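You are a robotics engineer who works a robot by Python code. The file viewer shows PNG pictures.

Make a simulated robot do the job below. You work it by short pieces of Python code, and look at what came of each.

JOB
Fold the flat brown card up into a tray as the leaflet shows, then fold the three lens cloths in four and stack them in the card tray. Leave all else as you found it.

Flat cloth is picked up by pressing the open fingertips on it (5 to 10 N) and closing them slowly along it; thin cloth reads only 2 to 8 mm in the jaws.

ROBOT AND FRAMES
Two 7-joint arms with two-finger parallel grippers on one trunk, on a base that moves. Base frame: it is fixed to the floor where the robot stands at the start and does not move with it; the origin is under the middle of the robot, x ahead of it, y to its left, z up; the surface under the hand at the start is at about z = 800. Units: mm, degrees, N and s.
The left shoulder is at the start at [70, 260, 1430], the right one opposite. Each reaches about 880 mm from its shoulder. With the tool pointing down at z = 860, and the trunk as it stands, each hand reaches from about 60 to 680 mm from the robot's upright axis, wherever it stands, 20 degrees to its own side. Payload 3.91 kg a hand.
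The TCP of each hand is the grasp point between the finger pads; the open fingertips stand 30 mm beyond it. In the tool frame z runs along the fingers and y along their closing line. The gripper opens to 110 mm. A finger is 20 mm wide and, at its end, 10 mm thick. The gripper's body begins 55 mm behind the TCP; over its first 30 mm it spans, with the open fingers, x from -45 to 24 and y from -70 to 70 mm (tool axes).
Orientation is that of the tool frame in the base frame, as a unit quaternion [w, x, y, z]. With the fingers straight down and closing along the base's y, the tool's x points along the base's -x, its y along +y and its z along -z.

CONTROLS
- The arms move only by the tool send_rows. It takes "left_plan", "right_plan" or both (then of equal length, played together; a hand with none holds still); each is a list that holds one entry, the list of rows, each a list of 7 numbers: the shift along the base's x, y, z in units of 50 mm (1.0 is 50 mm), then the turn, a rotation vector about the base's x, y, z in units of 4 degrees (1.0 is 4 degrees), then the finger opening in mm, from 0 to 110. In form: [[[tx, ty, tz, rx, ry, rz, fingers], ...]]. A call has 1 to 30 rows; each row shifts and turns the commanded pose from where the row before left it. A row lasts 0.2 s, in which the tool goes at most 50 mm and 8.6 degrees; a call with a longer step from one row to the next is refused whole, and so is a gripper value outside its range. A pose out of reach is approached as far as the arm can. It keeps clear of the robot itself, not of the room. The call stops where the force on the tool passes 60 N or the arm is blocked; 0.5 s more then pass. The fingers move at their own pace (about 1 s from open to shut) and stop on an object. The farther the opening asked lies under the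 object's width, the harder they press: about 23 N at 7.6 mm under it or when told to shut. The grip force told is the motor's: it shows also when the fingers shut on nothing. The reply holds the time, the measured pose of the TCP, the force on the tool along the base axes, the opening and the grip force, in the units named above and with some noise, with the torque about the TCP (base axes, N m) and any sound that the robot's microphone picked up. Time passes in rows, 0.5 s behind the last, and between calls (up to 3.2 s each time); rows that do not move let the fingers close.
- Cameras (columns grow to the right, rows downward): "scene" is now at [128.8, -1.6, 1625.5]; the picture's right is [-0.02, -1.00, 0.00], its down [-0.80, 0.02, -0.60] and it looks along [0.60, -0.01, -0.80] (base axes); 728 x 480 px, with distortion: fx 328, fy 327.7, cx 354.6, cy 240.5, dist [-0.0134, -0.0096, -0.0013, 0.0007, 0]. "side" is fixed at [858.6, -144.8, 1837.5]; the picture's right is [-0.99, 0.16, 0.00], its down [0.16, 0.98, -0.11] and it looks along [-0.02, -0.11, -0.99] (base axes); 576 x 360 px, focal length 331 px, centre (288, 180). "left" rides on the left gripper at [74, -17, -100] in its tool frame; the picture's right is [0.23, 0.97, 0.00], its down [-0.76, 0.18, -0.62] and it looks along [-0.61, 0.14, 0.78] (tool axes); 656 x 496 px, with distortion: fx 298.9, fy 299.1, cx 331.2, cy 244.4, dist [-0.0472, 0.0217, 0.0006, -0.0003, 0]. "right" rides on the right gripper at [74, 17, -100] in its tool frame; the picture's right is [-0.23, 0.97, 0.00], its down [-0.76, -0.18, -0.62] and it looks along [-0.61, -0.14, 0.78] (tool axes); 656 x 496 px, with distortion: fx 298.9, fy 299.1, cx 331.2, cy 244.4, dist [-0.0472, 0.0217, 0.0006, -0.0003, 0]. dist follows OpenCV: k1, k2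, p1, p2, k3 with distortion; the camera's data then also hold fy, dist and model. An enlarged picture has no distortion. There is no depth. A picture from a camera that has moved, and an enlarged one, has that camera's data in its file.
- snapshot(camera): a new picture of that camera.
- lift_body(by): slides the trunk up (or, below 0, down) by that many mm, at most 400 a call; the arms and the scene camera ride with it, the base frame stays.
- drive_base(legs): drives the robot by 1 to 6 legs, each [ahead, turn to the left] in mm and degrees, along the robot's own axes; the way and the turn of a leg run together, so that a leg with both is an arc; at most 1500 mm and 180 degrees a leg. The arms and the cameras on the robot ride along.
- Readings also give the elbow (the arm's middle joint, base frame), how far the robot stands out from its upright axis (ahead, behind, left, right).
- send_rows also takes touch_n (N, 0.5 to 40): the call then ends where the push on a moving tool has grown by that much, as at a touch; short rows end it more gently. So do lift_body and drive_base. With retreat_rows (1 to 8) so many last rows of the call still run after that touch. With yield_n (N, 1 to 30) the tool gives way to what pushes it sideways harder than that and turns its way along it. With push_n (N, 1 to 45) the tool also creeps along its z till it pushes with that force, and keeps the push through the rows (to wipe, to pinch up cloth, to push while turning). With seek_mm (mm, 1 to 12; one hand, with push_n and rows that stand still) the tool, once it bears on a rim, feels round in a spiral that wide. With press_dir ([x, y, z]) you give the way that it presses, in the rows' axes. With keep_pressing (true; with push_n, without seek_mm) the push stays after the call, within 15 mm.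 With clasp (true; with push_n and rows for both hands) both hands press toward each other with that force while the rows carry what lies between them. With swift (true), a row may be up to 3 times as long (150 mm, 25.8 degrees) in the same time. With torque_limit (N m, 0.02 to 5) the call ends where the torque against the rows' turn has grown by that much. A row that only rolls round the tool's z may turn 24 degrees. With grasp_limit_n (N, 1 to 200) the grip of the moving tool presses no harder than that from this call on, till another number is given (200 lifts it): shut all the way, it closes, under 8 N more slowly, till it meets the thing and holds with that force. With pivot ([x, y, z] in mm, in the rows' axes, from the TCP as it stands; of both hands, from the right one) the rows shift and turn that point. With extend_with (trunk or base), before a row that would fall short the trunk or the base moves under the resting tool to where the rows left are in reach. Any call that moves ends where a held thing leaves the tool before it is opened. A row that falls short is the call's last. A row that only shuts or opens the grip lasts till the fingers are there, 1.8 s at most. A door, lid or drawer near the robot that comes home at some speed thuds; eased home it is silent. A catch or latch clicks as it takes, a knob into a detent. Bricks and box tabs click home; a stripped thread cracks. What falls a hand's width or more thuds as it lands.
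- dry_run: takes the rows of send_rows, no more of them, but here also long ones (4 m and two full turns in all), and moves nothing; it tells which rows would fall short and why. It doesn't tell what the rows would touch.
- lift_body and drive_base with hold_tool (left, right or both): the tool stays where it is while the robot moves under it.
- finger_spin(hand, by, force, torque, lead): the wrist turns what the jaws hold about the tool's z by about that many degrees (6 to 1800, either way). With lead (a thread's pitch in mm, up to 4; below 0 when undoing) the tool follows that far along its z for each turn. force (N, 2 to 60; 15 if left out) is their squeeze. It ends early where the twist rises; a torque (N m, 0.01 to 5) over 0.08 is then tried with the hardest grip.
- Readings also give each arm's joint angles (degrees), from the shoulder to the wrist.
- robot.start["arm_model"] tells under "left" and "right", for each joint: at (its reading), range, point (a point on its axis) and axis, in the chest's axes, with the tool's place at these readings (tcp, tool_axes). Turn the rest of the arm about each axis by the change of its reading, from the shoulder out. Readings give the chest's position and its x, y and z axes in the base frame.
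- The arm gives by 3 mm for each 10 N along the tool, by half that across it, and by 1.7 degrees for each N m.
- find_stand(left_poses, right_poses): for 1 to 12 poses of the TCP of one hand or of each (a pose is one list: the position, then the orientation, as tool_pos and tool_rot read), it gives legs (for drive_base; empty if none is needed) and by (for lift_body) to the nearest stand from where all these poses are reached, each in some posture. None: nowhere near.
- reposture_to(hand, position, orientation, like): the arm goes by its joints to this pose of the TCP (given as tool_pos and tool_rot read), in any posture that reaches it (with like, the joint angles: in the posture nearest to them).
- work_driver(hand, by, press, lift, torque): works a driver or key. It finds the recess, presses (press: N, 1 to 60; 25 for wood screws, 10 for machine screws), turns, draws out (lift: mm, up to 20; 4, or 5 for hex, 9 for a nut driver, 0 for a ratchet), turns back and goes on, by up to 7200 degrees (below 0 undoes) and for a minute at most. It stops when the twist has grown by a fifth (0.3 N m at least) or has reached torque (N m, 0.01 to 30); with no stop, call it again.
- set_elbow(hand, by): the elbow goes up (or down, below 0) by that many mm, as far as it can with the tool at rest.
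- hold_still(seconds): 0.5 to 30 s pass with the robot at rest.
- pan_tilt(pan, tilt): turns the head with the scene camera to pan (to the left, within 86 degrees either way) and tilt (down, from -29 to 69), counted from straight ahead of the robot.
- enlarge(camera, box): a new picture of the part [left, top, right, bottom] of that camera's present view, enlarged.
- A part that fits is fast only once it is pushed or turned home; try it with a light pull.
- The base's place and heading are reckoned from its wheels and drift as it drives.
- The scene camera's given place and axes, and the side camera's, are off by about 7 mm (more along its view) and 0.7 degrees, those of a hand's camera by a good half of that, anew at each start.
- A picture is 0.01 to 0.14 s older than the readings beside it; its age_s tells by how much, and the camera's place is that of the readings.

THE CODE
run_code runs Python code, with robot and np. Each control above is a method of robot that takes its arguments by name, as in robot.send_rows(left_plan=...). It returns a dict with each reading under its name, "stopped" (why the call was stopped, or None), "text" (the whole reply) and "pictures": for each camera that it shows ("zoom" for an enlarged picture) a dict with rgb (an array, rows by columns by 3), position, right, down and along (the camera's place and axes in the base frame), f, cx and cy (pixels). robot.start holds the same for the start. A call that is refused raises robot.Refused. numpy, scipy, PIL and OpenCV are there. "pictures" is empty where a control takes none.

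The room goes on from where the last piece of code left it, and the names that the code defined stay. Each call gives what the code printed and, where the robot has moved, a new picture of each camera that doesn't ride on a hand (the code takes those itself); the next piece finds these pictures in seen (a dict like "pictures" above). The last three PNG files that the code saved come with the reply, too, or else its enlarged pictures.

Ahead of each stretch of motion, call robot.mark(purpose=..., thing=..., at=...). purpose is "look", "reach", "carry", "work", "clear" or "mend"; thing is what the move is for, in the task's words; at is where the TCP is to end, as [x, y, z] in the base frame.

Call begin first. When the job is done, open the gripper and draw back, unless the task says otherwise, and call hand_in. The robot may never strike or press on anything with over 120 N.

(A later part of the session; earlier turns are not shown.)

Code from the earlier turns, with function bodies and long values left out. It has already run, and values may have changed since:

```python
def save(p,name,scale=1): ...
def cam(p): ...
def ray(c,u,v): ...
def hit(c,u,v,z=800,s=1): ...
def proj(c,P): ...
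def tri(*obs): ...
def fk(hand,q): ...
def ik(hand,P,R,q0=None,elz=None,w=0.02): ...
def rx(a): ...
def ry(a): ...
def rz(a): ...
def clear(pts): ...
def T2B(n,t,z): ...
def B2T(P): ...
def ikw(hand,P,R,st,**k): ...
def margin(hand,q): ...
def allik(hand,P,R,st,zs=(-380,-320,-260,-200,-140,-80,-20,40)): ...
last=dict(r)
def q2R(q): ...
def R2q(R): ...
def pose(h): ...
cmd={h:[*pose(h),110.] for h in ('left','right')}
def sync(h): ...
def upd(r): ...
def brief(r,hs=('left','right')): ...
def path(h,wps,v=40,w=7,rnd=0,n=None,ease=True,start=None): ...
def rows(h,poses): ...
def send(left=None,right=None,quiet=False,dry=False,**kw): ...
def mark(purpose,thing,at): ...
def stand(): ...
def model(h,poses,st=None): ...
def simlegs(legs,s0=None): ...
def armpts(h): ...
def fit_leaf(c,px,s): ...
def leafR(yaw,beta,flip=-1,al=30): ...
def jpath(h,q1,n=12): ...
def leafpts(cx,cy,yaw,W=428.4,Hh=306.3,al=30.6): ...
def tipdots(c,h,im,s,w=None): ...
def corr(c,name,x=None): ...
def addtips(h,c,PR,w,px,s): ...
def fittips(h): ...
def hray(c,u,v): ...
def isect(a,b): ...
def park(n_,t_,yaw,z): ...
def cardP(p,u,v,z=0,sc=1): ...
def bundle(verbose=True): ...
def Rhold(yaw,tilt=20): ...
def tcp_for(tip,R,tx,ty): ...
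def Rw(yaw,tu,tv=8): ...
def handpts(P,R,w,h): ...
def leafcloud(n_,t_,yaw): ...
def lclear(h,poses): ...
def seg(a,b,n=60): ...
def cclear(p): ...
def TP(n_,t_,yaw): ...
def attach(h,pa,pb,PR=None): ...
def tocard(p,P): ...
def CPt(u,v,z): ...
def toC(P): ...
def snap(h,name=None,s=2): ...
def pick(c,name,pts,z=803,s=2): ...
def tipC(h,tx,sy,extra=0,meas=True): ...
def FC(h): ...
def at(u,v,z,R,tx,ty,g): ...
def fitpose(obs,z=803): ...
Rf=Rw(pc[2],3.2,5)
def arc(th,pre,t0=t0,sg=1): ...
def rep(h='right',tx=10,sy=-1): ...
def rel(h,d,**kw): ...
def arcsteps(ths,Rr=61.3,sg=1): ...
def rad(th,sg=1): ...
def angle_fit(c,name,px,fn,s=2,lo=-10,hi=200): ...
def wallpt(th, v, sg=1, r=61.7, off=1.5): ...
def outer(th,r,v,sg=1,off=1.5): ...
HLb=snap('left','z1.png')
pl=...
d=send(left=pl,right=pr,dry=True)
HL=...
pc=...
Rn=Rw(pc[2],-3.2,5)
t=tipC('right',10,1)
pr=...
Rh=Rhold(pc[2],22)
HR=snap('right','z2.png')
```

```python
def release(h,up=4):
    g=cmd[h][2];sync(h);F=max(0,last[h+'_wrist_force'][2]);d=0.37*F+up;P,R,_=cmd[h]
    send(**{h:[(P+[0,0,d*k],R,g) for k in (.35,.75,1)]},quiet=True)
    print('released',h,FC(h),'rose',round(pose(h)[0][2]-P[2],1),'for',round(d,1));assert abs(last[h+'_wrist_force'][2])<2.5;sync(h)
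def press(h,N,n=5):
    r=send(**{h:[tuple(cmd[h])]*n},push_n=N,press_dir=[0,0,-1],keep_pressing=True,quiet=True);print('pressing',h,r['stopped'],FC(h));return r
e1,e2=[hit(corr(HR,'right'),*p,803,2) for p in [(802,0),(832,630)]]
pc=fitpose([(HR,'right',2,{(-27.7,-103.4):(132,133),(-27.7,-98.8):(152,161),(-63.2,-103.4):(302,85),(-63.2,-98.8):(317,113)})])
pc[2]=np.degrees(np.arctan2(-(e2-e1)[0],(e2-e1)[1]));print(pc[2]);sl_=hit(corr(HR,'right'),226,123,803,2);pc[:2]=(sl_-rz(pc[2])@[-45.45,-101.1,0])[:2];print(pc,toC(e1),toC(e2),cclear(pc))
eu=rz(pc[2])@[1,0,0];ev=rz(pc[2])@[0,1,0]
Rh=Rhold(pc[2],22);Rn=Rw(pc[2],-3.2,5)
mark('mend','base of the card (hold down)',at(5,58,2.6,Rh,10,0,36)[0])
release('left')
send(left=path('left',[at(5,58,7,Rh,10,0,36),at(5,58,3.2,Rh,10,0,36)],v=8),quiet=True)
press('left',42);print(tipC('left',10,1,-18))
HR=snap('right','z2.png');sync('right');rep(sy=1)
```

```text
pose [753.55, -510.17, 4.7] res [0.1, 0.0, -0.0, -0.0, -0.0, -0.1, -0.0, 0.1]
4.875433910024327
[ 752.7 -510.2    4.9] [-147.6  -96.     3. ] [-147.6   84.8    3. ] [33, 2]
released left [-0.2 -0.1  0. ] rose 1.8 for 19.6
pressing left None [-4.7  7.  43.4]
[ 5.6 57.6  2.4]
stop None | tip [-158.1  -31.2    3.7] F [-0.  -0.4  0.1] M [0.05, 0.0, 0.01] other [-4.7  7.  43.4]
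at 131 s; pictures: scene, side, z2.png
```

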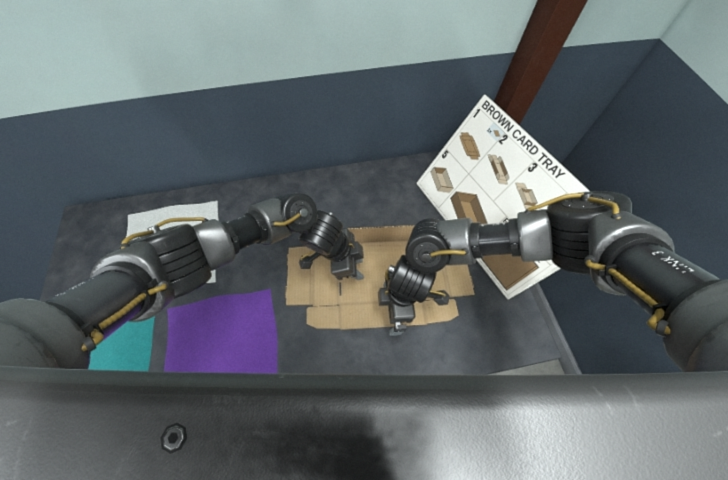

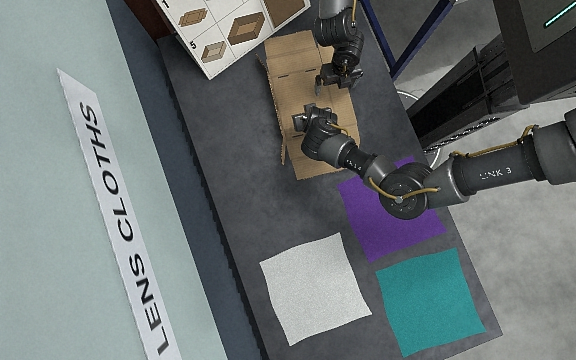

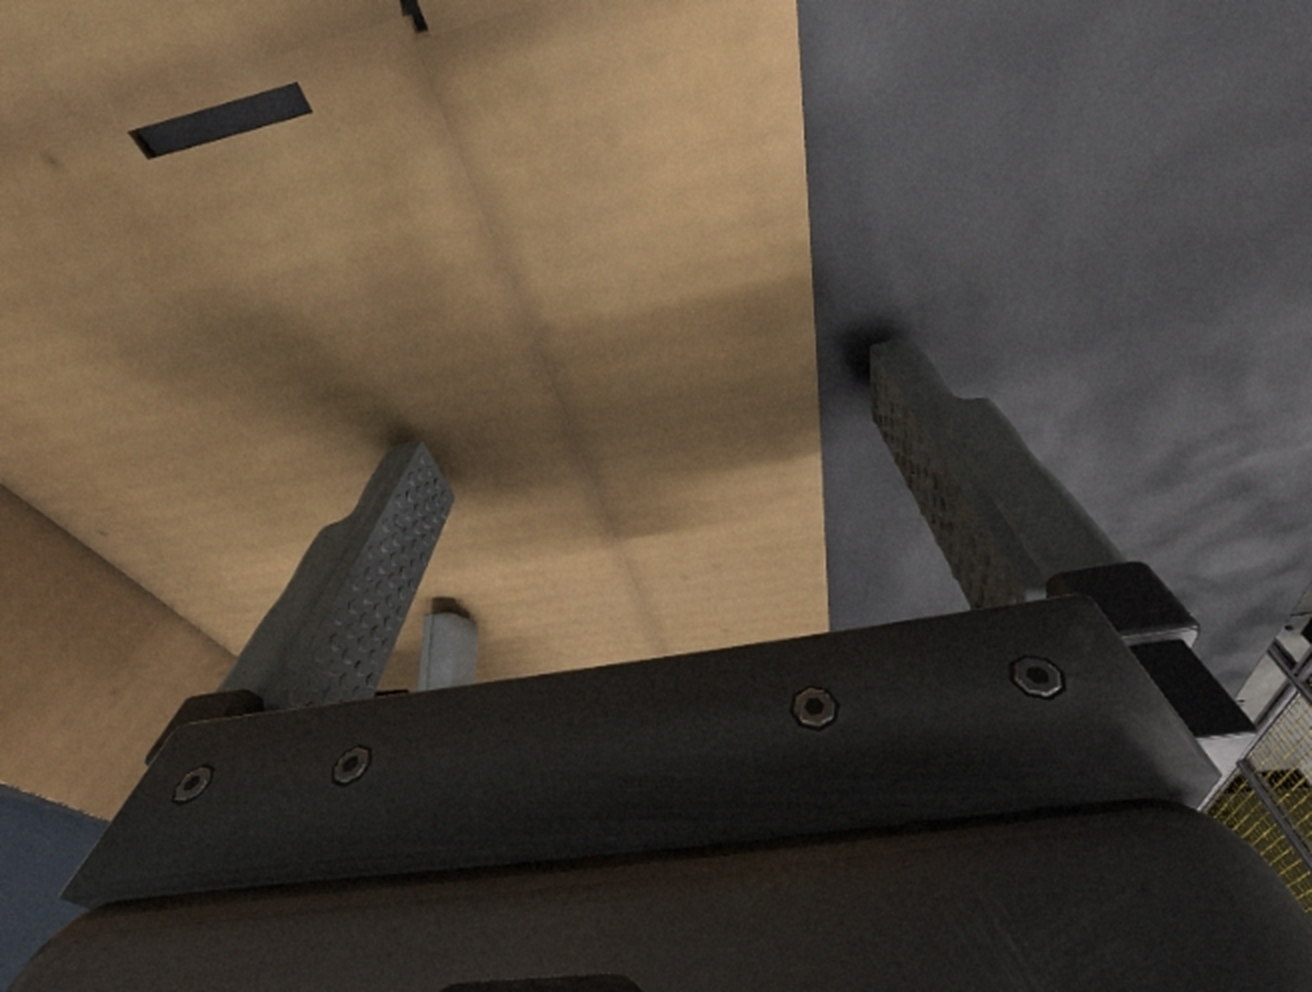

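```python
def release(h,up=4):
    g=cmd[h][2];sync(h);F=max(0,last[h+'_wrist_force'][2]);d=0.43*F+up;P,R,_=cmd[h]
    send(**{h:[(P+[0,0,d*k],R,g) for k in (.35,.75,1)]},quiet=True)
    print('released',h,FC(h),'rose',round(pose(h)[0][2]-P[2],1),'for',round(d,1));assert abs(last[h+'_wrist_force'][2])<2.5;sync(h)
mark('work','near long wall of the card (fold up)',at(-143,-31,27,Rn,10,55,110)[0])
send(right=path('right',[at(-151.5,-31,2,Rn,10,55,110),at(-150,-31,-0.4,Rn,10,55,110),at(-147.5,-31,-0.4,Rn,10,55,110)],v=2.5,ease=False),quiet=True);rep(sy=1)
r=rel('right',[(0,0,0)]*5+[(0,0,.7)]*5,push_n=14,press_dir=[*map(float,eu)]);rep(sy=1)
t=tipC('right',10,1)
if abs(t[0])>145 and FC('right')[0]<-6:
    r=rel('right',[(0,0,0)]+arcsteps([3,4,5.5,7.5,10,13,16,19,22,25,27],sg=-1),push_n=15,press_dir=rad(10,-1));rep(sy=1)
HR=snap('right','z2.png');HL=snap('left','z3.png')
```

```text
stop None | tip [-148.   -30.8    0.8] F [-1.1 -0.1  1.7] M [0.03, 0.07, -0.03] other [-5.3  7.  42.6]
stop None | tip [-144.1  -32.1    4.3] F [-13.4  -2.7  -0.7] M [0.0, 0.32, 0.08] other [-0.8  6.7 40.2]
at 134 s; pictures: scene, side, z2.png, z3.png
```

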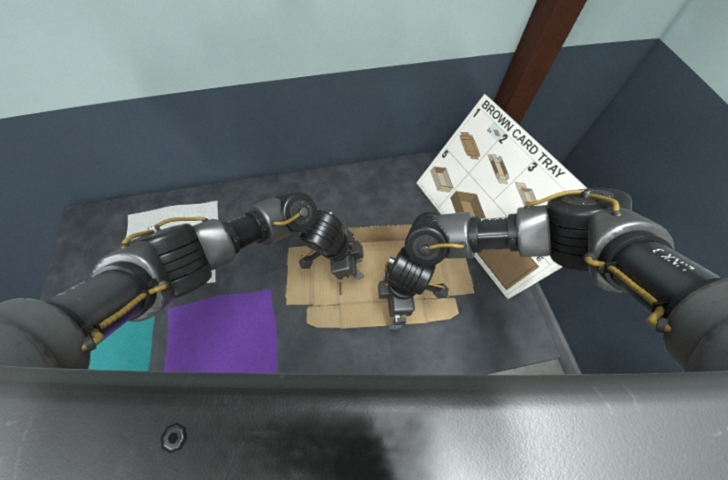

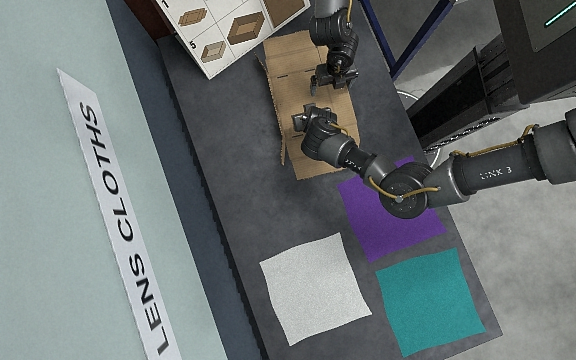

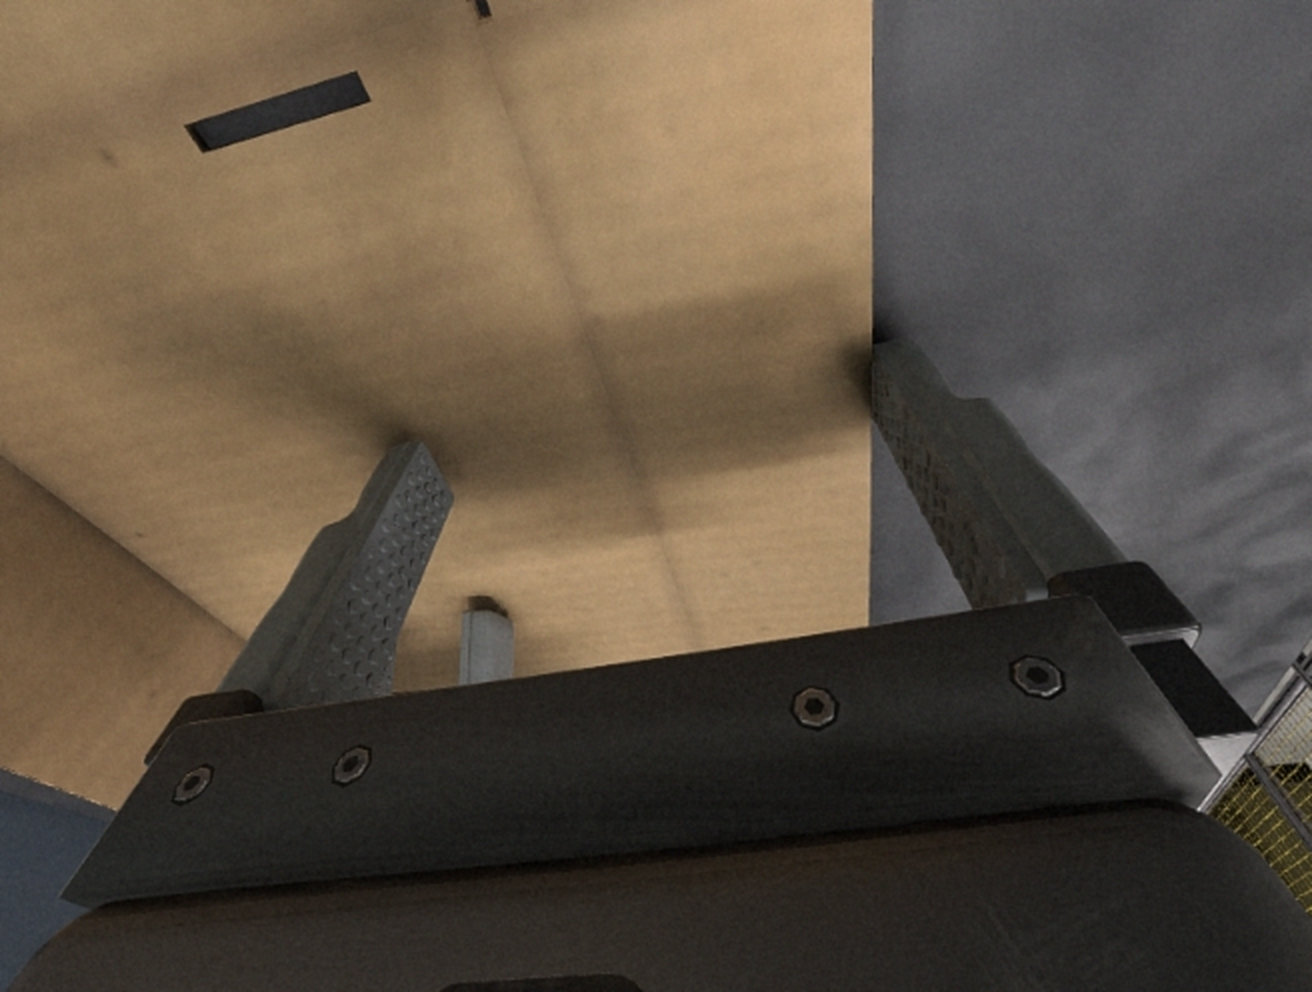

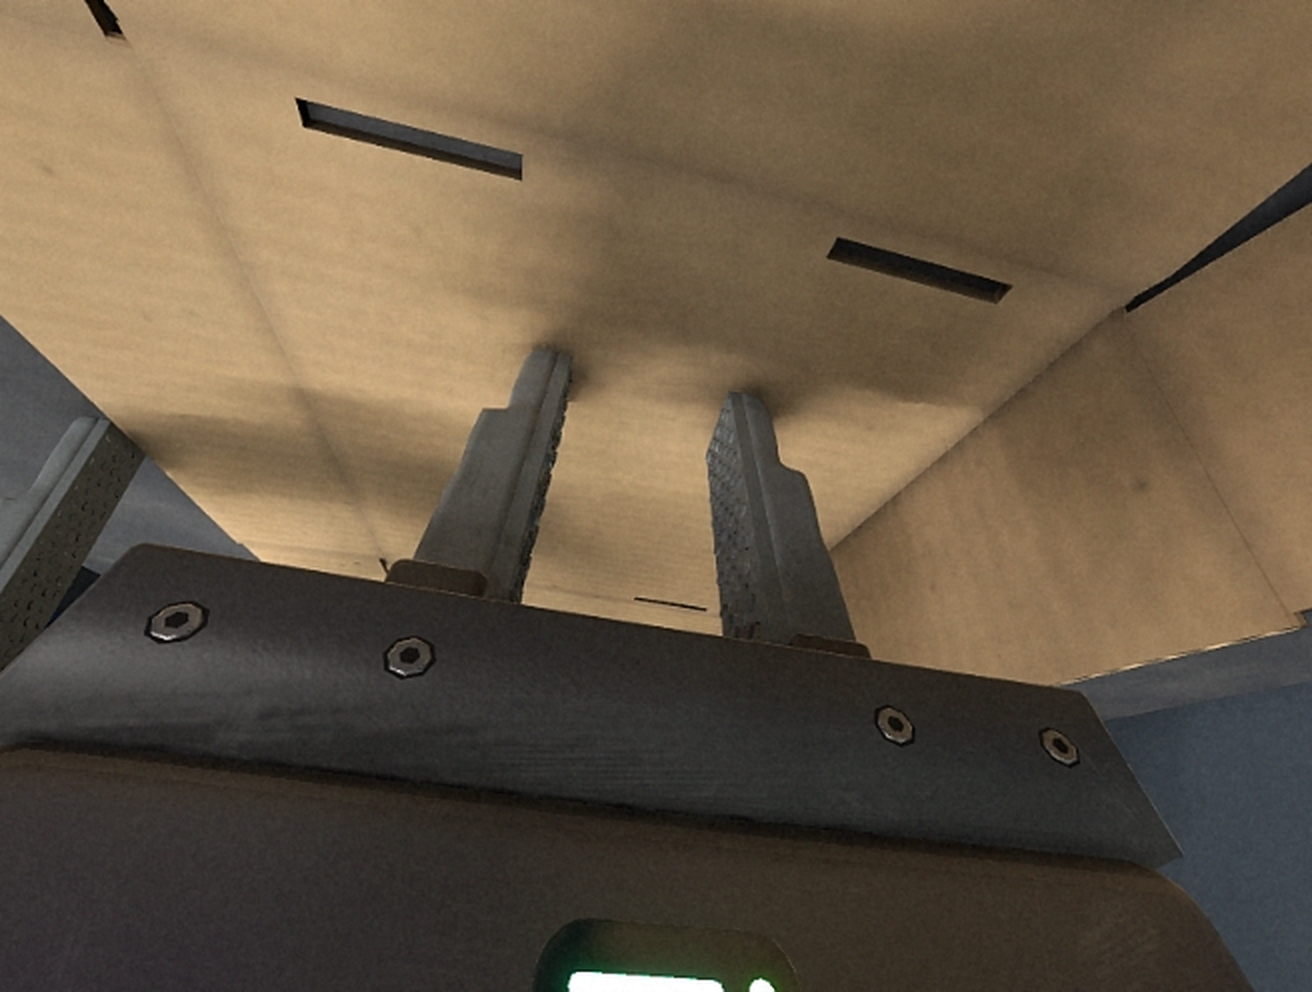

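```python
r=rel('right',[(0,0,0)]+arcsteps([3,4,5.5,7.5,10,13,16,19,22,25,27],sg=-1),push_n=13,press_dir=rad(10,-1));rep(sy=1)
HR=snap('right','z2.png');HL=snap('left','z3.png')
```

```text
stop None | tip [-130.7  -30.7   29.1] F [-0.1 -0.4  0.3] M [0.06, -0.03, 0.0] other [-3.   5.2 41.9]
at 137 s; pictures: scene, side, z2.png, z3.png
```

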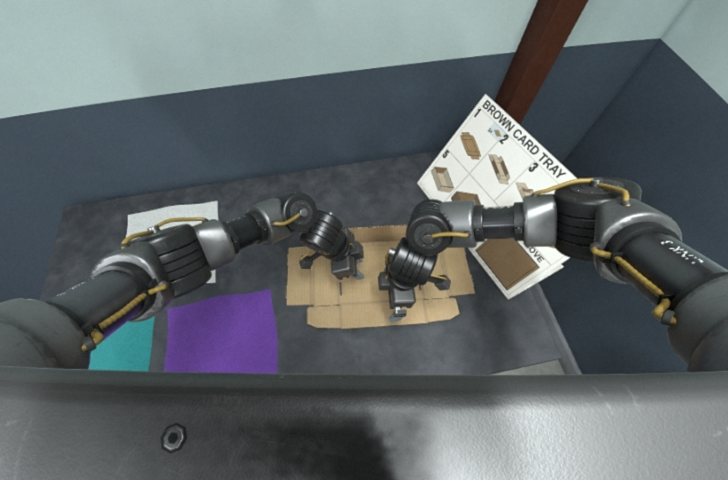

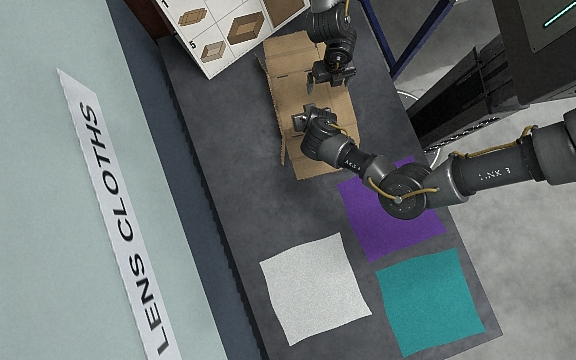

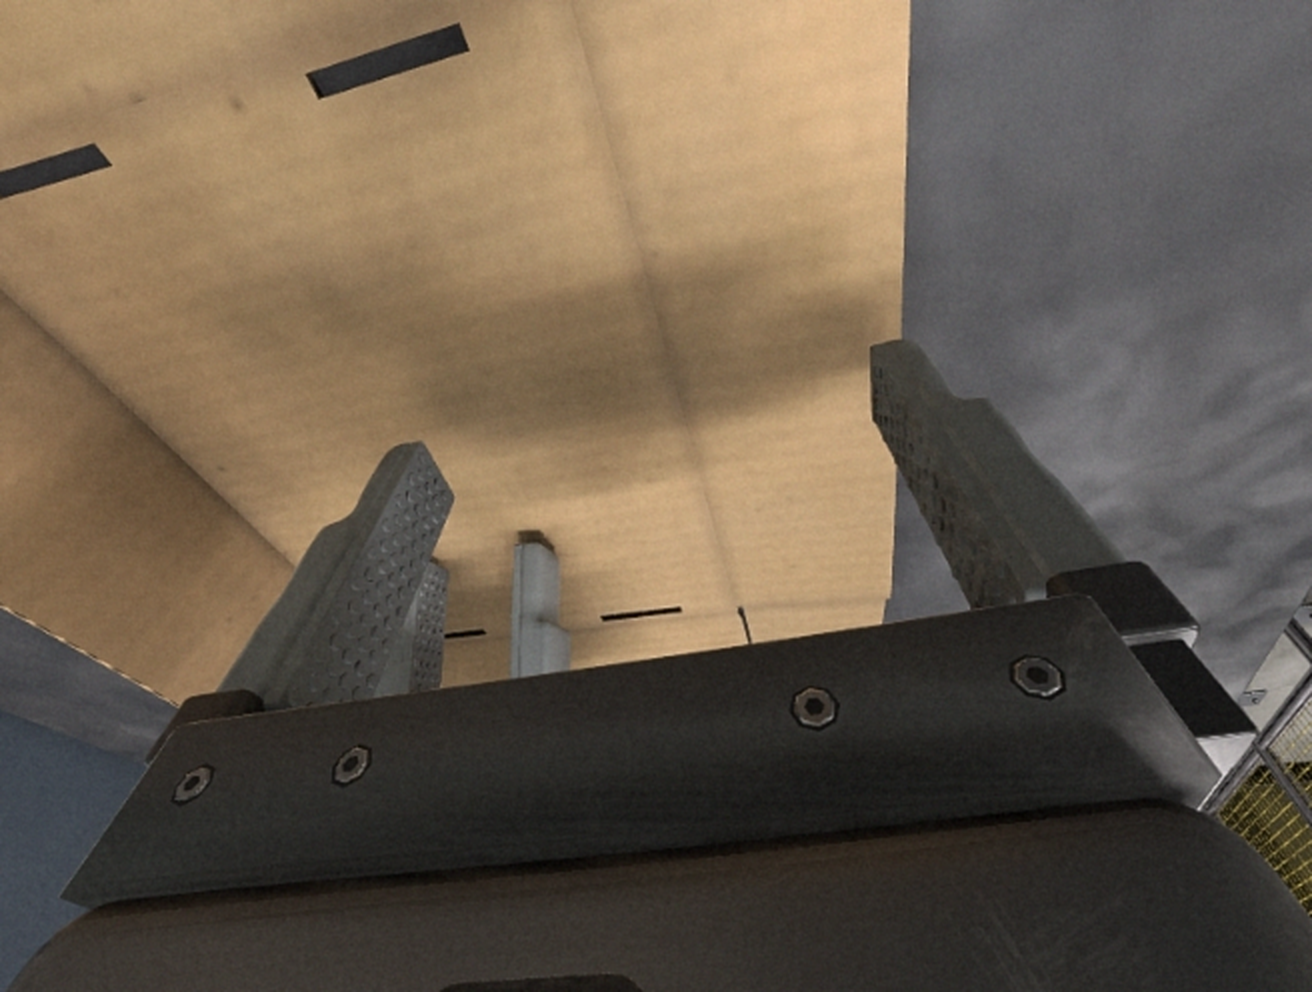

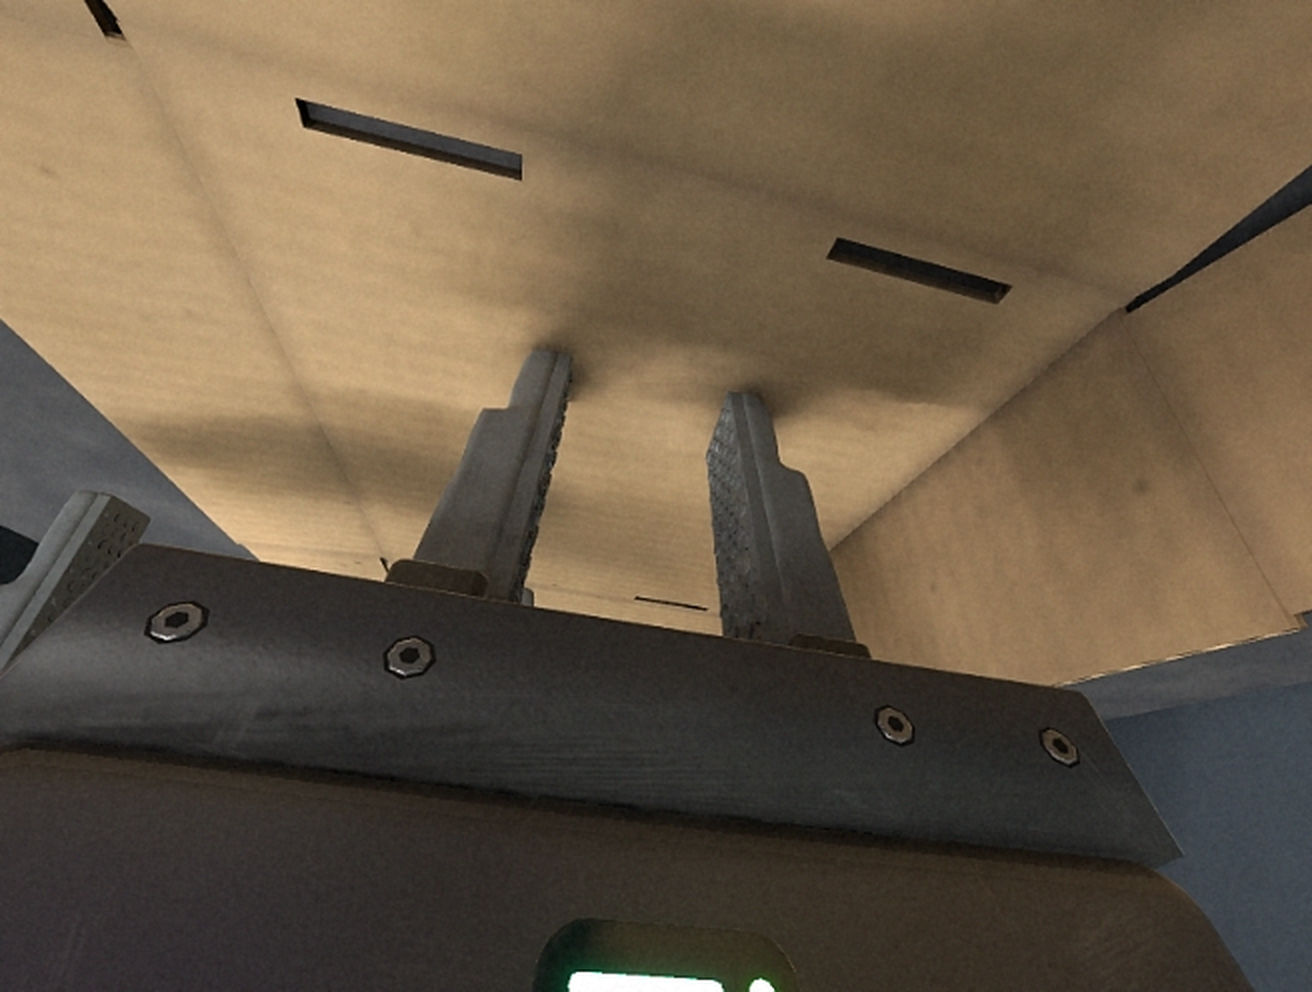

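```python
def refit(obs):
    global pc,eu,ev
    pc=fitpose(obs);eu=rz(pc[2])@[1,0,0];ev=rz(pc[2])@[0,1,0]
refit([(HR,'right',2,{(-27.7,-103.4):(305,74),(-27.7,-98.8):(320,99),(-63.2,-103.4):(459,23),(-63.2,-98.8):(470,50),(27.7,-103.4):(96,143),(27.7,-98.8):(112,165)}),(HL,'left',2,{(-63.2,103.4):(295,98),(-63.2,98.8):(303,127),(-27.7,103.4):(522,155),(-27.7,98.8):(521,180),(27.7,103.4):(837,238),(27.7,98.8):(826,258),(63.2,103.4):(1013,286),(63.2,98.8):(1000,303)})])
print(angle_fit(HR,'right',(891,598),lambda t:wallpt(t,105.1,-1)),min(((np.abs(proj(corr(HL,'left'),CPt(*wallpt(t,v,-1)))[0]*2-(0,320)).sum(),t) for t in np.arange(0,12,.5) for v in range(-20,100,1))))
Rn=Rw(pc[2],-3.2,5)
mark('work','near long wall of the card (fold up)',at(-122,-31,47,Rn,10,55,110)[0])
send(right=path('right',[at(-152,-31,22,Rn,10,55,110),at(-153,-31,10,Rn,10,55,110),at(-152,-31,1.2,Rn,10,55,110),at(-148,-31,0.8,Rn,10,55,110)],v=6,rnd=2),quiet=True);rep(sy=1)
r=rel('right',[(0,0,0)]*3+arcsteps([4,6,9,12,15,19,23,27,31,35,39,44,49,54,58],sg=-1),push_n=11,press_dir=rad(0,-1));rep(sy=1)
HR=snap('right','z2.png');HL=snap('left','z3.png')
```

```text
pose [756.32, -510.28, 5.29] res [-0.1, 0.3, 0.2, 0.2, 0.1, 0.3, 0.2, 0.3, -0.1, 0.3, -0.6, 0.3, -0.7, -0.4, -0.5, -0.4, -0.1, -0.3, -0.0, -0.3, 0.4, 0.1, 0.4, -0.1, 0.6, 0.1, 0.1, -0.4]
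(np.float64(3.0), np.float64(0.9)) (np.float64(2.884939094028937), np.float64(2.5))
stop None | tip [-150.4  -31.6    0.8] F [-2.5 -0.5  2.3] M [-0.02, 0.18, 0.01] other [-1.5  6.6 41.2]
stop None | tip [-123.   -31.5   47.6] F [-3.9 -0.8 -2.1] M [0.04, -0.06, 0.02] other [-1.5  6.5 41.5]
at 143 s; pictures: scene, side, z2.png, z3.png
```

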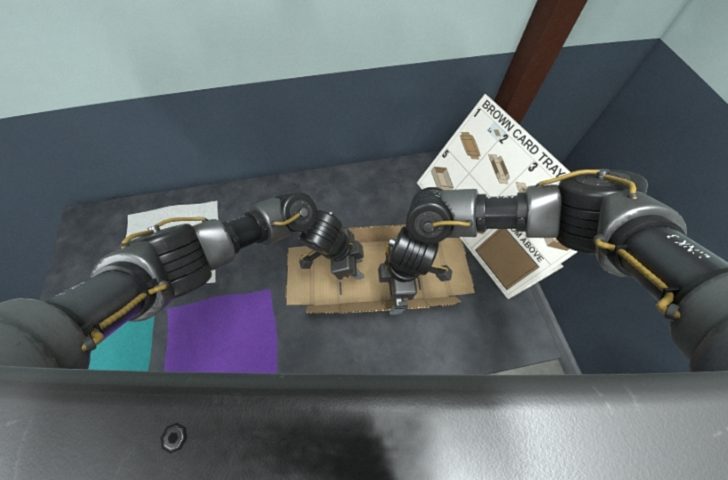

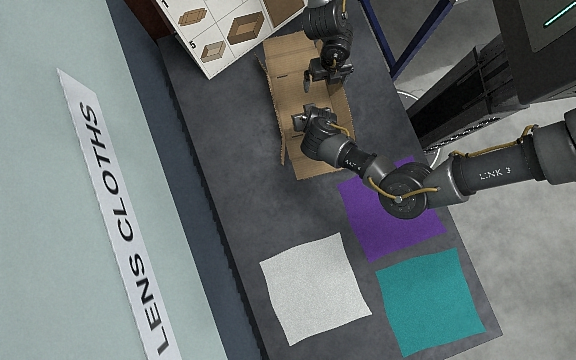

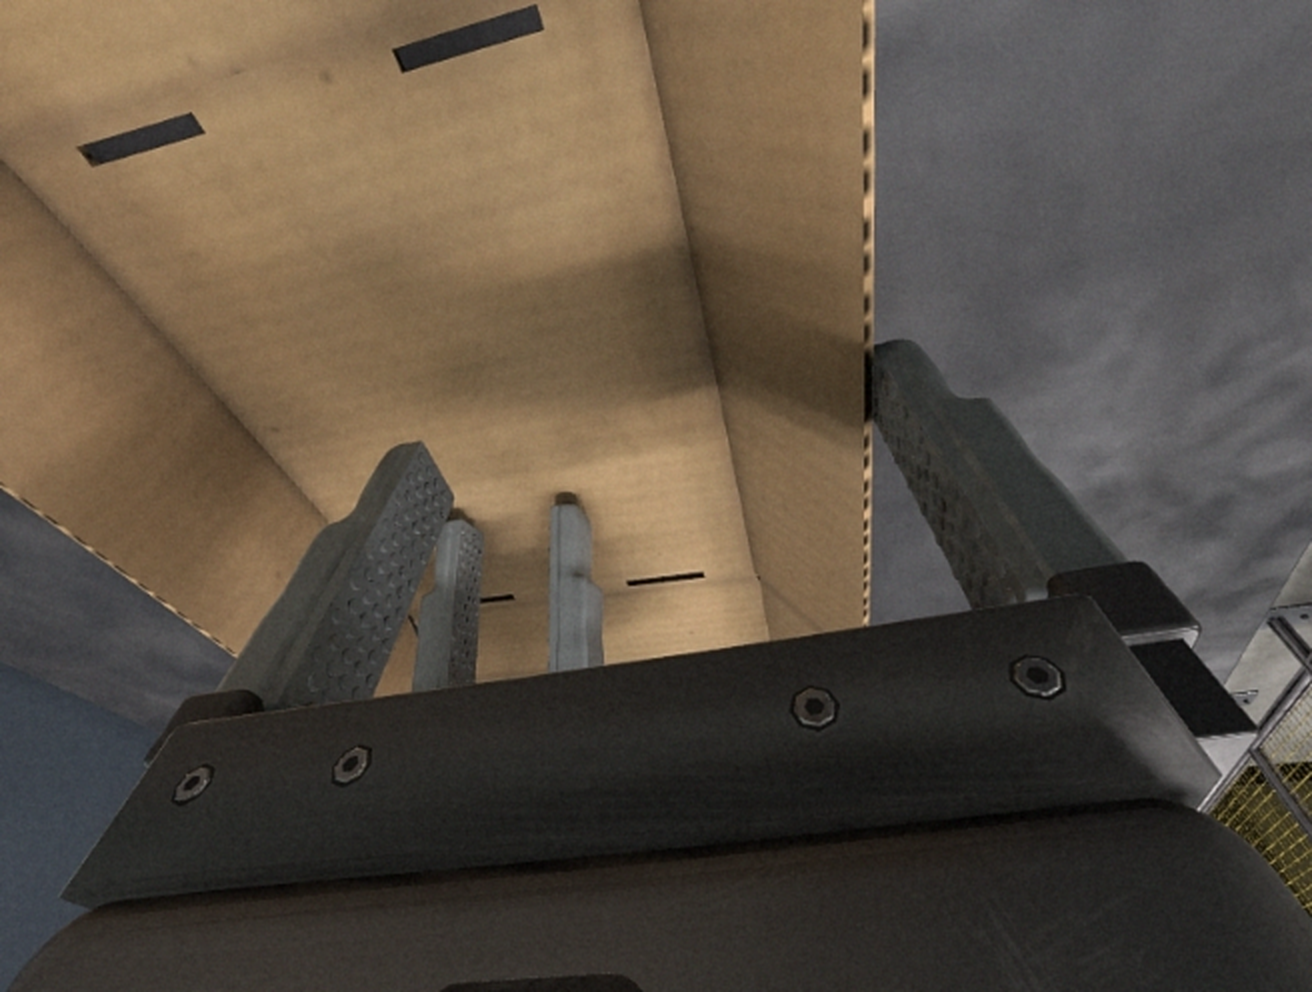

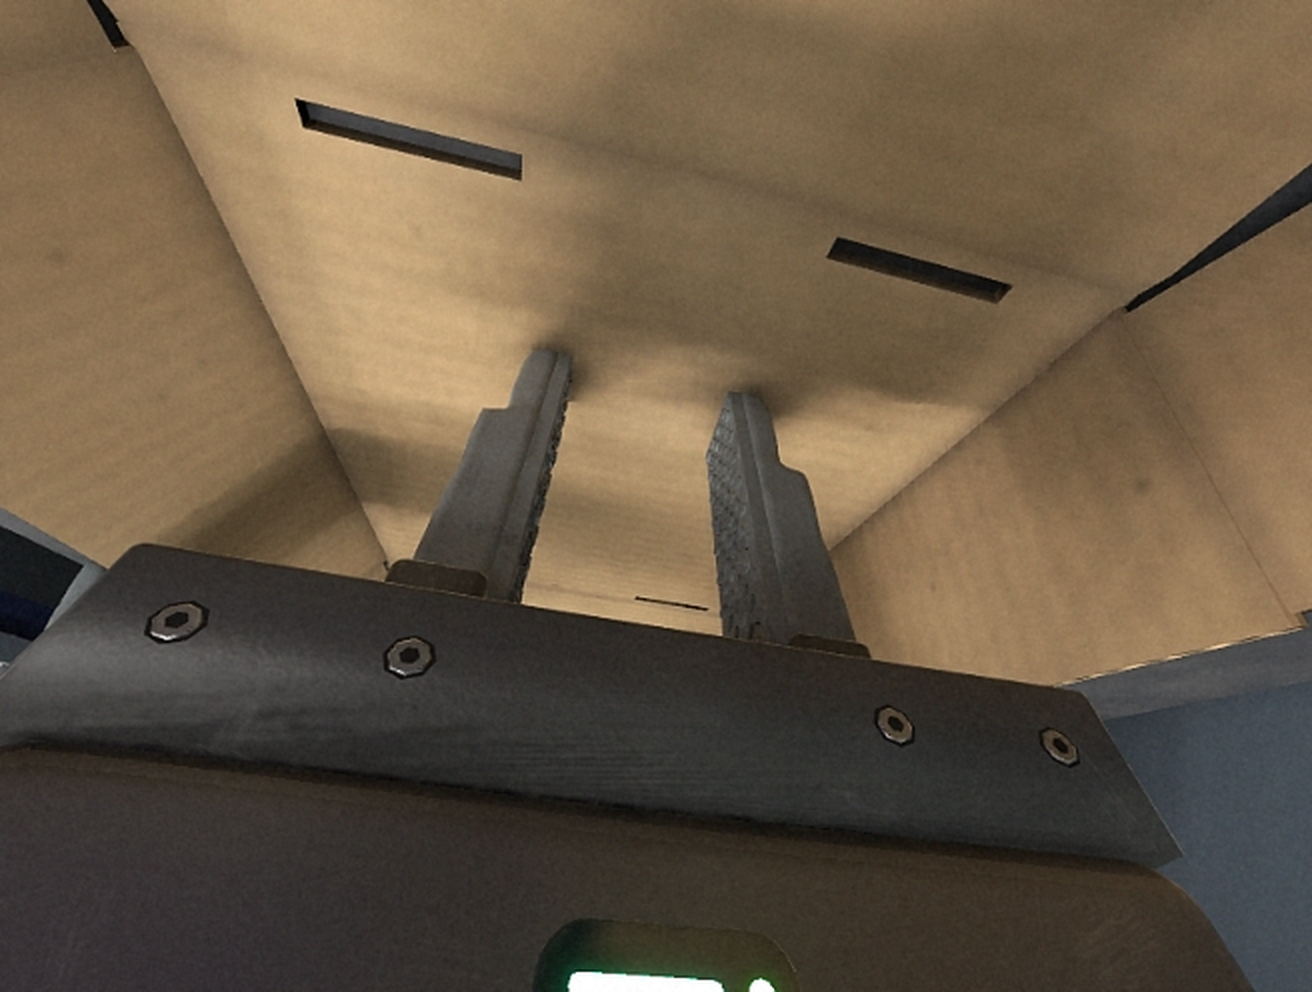

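```python
TM=141
mark('work','near long wall of the card (crease it so that it stays upright)',at(*outer(TM,48,-31,-1),Rn,10,55,110)[0])
w_=[at(-112,-31,48,Rn,10,55,110),at(-100,-31,47,Rn,10,55,110)]+[at(*outer(th,r_,-31,-1),Rn,10,55,110) for th,r_ in ((90,46),(105,48),(120,48),(132,48),(TM,48))]
r=send(right=path('right',w_,v=7)+[w_[-1]]*3,quiet=True);rep(sy=1)
HLb=snap('left','z1.png')
r=send(right=path('right',[at(*outer(th,r_,-31,-1),Rn,10,55,110) for th,r_ in ((120,49),(100,49))]+[at(-108,-31,52,Rn,10,55,110),at(-112,-40,80,Rn,10,55,110)],v=14,rnd=4),quiet=True);rep(sy=1)
HR=snap('right','z2.png');HL=snap('left','z3.png')
```

```text
stop None | tip [-51.4 -31.5  35.8] F [-5.2 -0.8  4.1] M [0.0, 0.34, -0.03] other [-0.4  5.7 40.7]
stop None | tip [-110.6  -40.    80.3] F [-0.1 -0.4  0.3] M [0.05, -0.01, 0.0] other [-2.1  6.  41.7]
at 149 s; pictures: scene, side, z1.png, z2.png, z3.png
```

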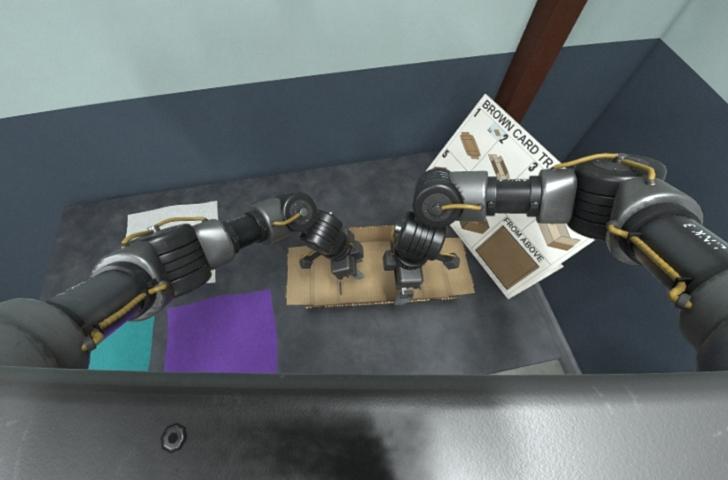

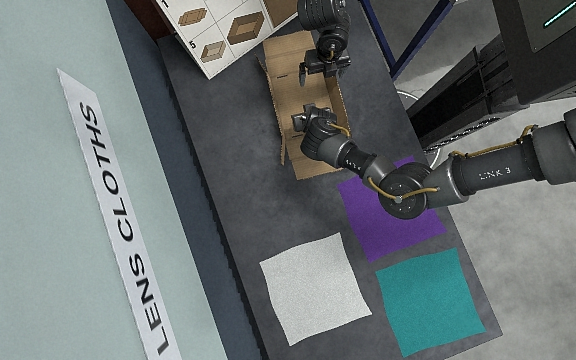

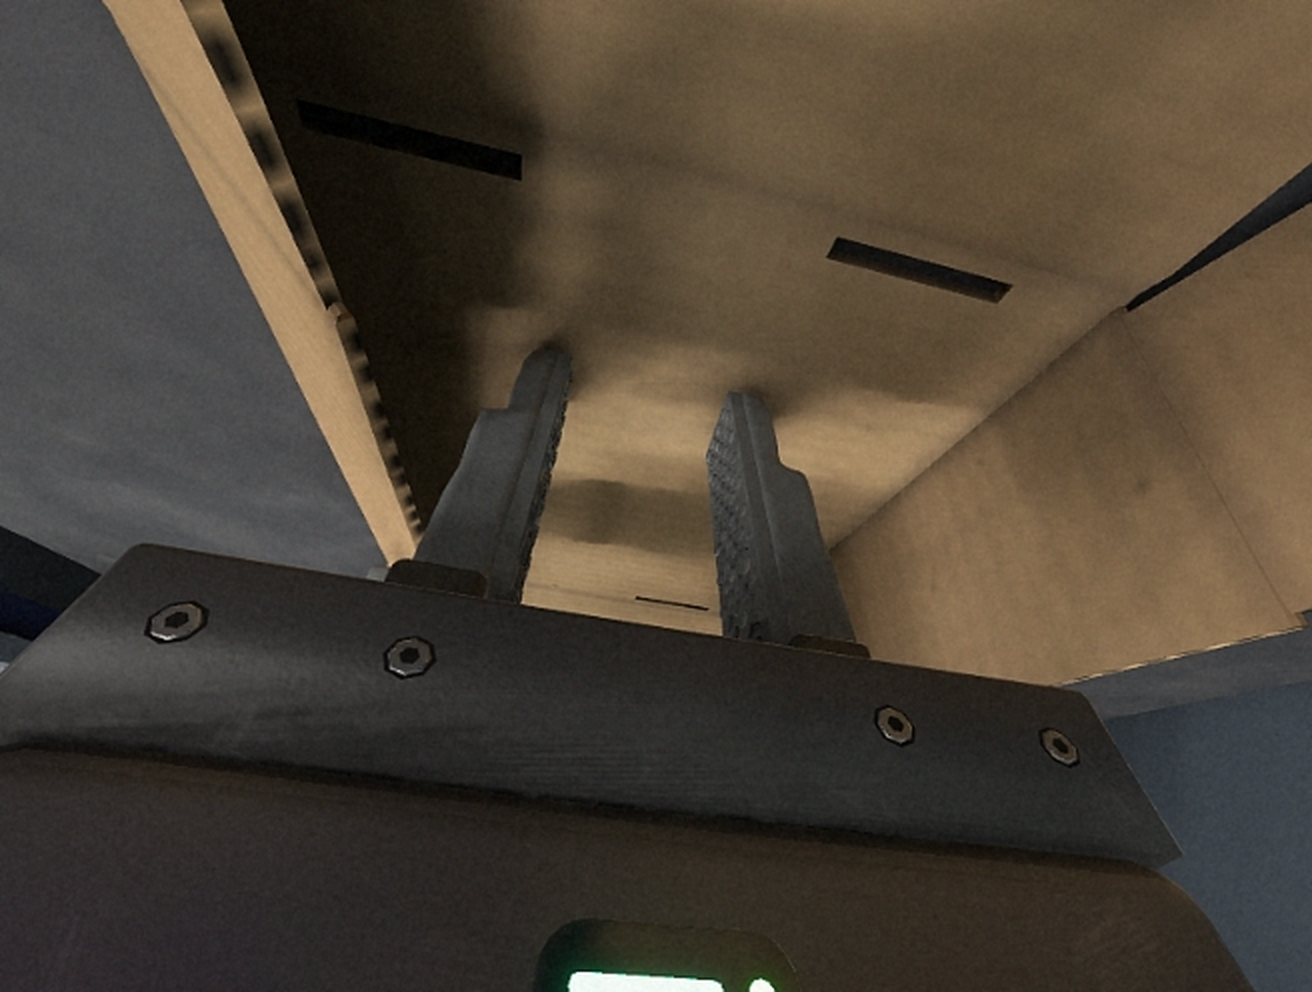

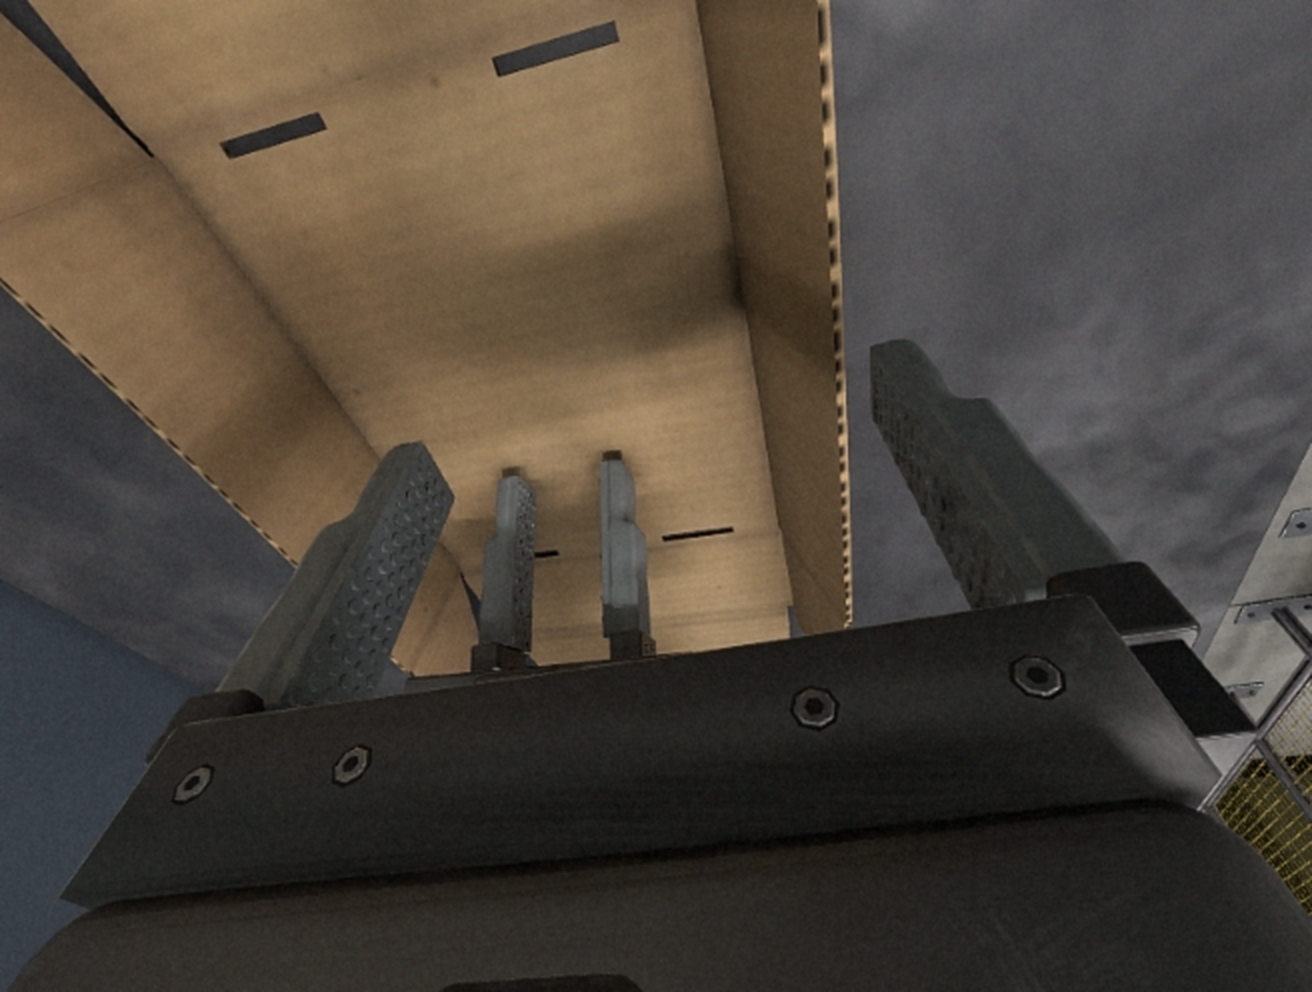

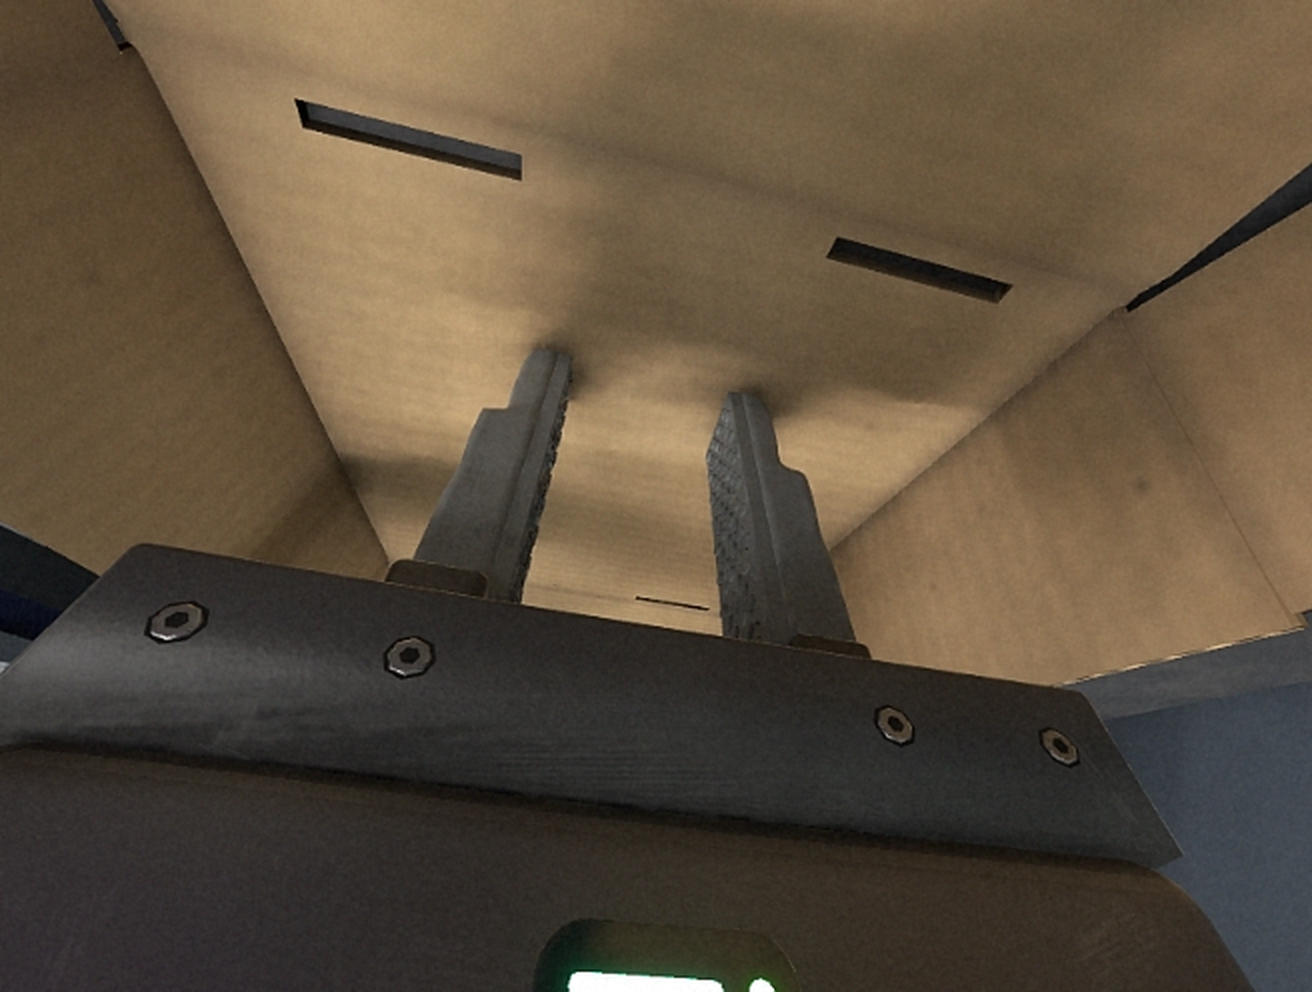

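```python
def post(u,v,z,R,g=0): return (tcp_for(CPt(u,v,z),R,0,0),R,g)
def earpt(ph,sg,sv,r=52,uh=90):
    a=np.radians(ph);e=np.array([-sg*np.sin(a),sv*np.cos(a)]);n=np.array([sg*np.cos(a),sv*np.sin(a)])
    return np.array([sg*uh,sv*105.1])+e*r+n*(abs(n[0])*15+abs(n[1])*10+1.5)
def earpath(sg,sv,R,pm=148,z=9):
    down=[post(*earpt(-24,sg,sv),82,R),post(*earpt(-24,sg,sv),z,R)]
    arc_=[post(*earpt(p,sg,sv),z,R) for p in np.linspace(-10,pm,14)]
    back=[post(*earpt(p,sg,sv),z_,R) for p,z_ in ((125,z+2),(100,z+8),(75,z+20),(62,z+45),(58,88))]
    return down,arc_,back
Re=Rw(pc[2],0,5);sync('right');cmd['right'][2]=110.
dn,ar,bk=earpath(-1,-1,Re)
p1_=path('right',dn,v=25,rnd=8)
p2_=path('right',ar,v=13,start=dn[-1])+[ar[-1]]*2
print(len(p1_),len(p2_),min(lclear('right',p1_+p2_)))
d=send(right=(p1_+p2_)[::2],dry=True)
if 'every row' in d['text']:
    mark('reach','near right ear of the card',dn[-1][0]);send(right=p1_,quiet=True);rep(tx=0,sy=0)
    mark('work','near right ear of the card (turn in)',ar[-1][0]);send(right=p2_,quiet=True);rep(tx=0,sy=0)
    HLb=snap('left','z1.png');HRb=snap('right','z2.png')
    send(right=path('right',bk,v=20,rnd=4),quiet=True)
    HR=snap('right','z3.png')
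```

```text
10 17 89
every row is in reach
stop None | tip [-128.9 -144.9    8.1] F [-0.  -0.2  0.3] M [0.03, 0.0, 0.0] other [-1.7  6.  41.3]
stop None | tip [-45.4 -71.5   8.4] F [ 0.1 -0.7  0.4] M [0.03, -0.03, -0.01] other [-1.8  5.9 41.5]
at 157 s; pictures: scene, side, z1.png, z2.png, z3.png
```

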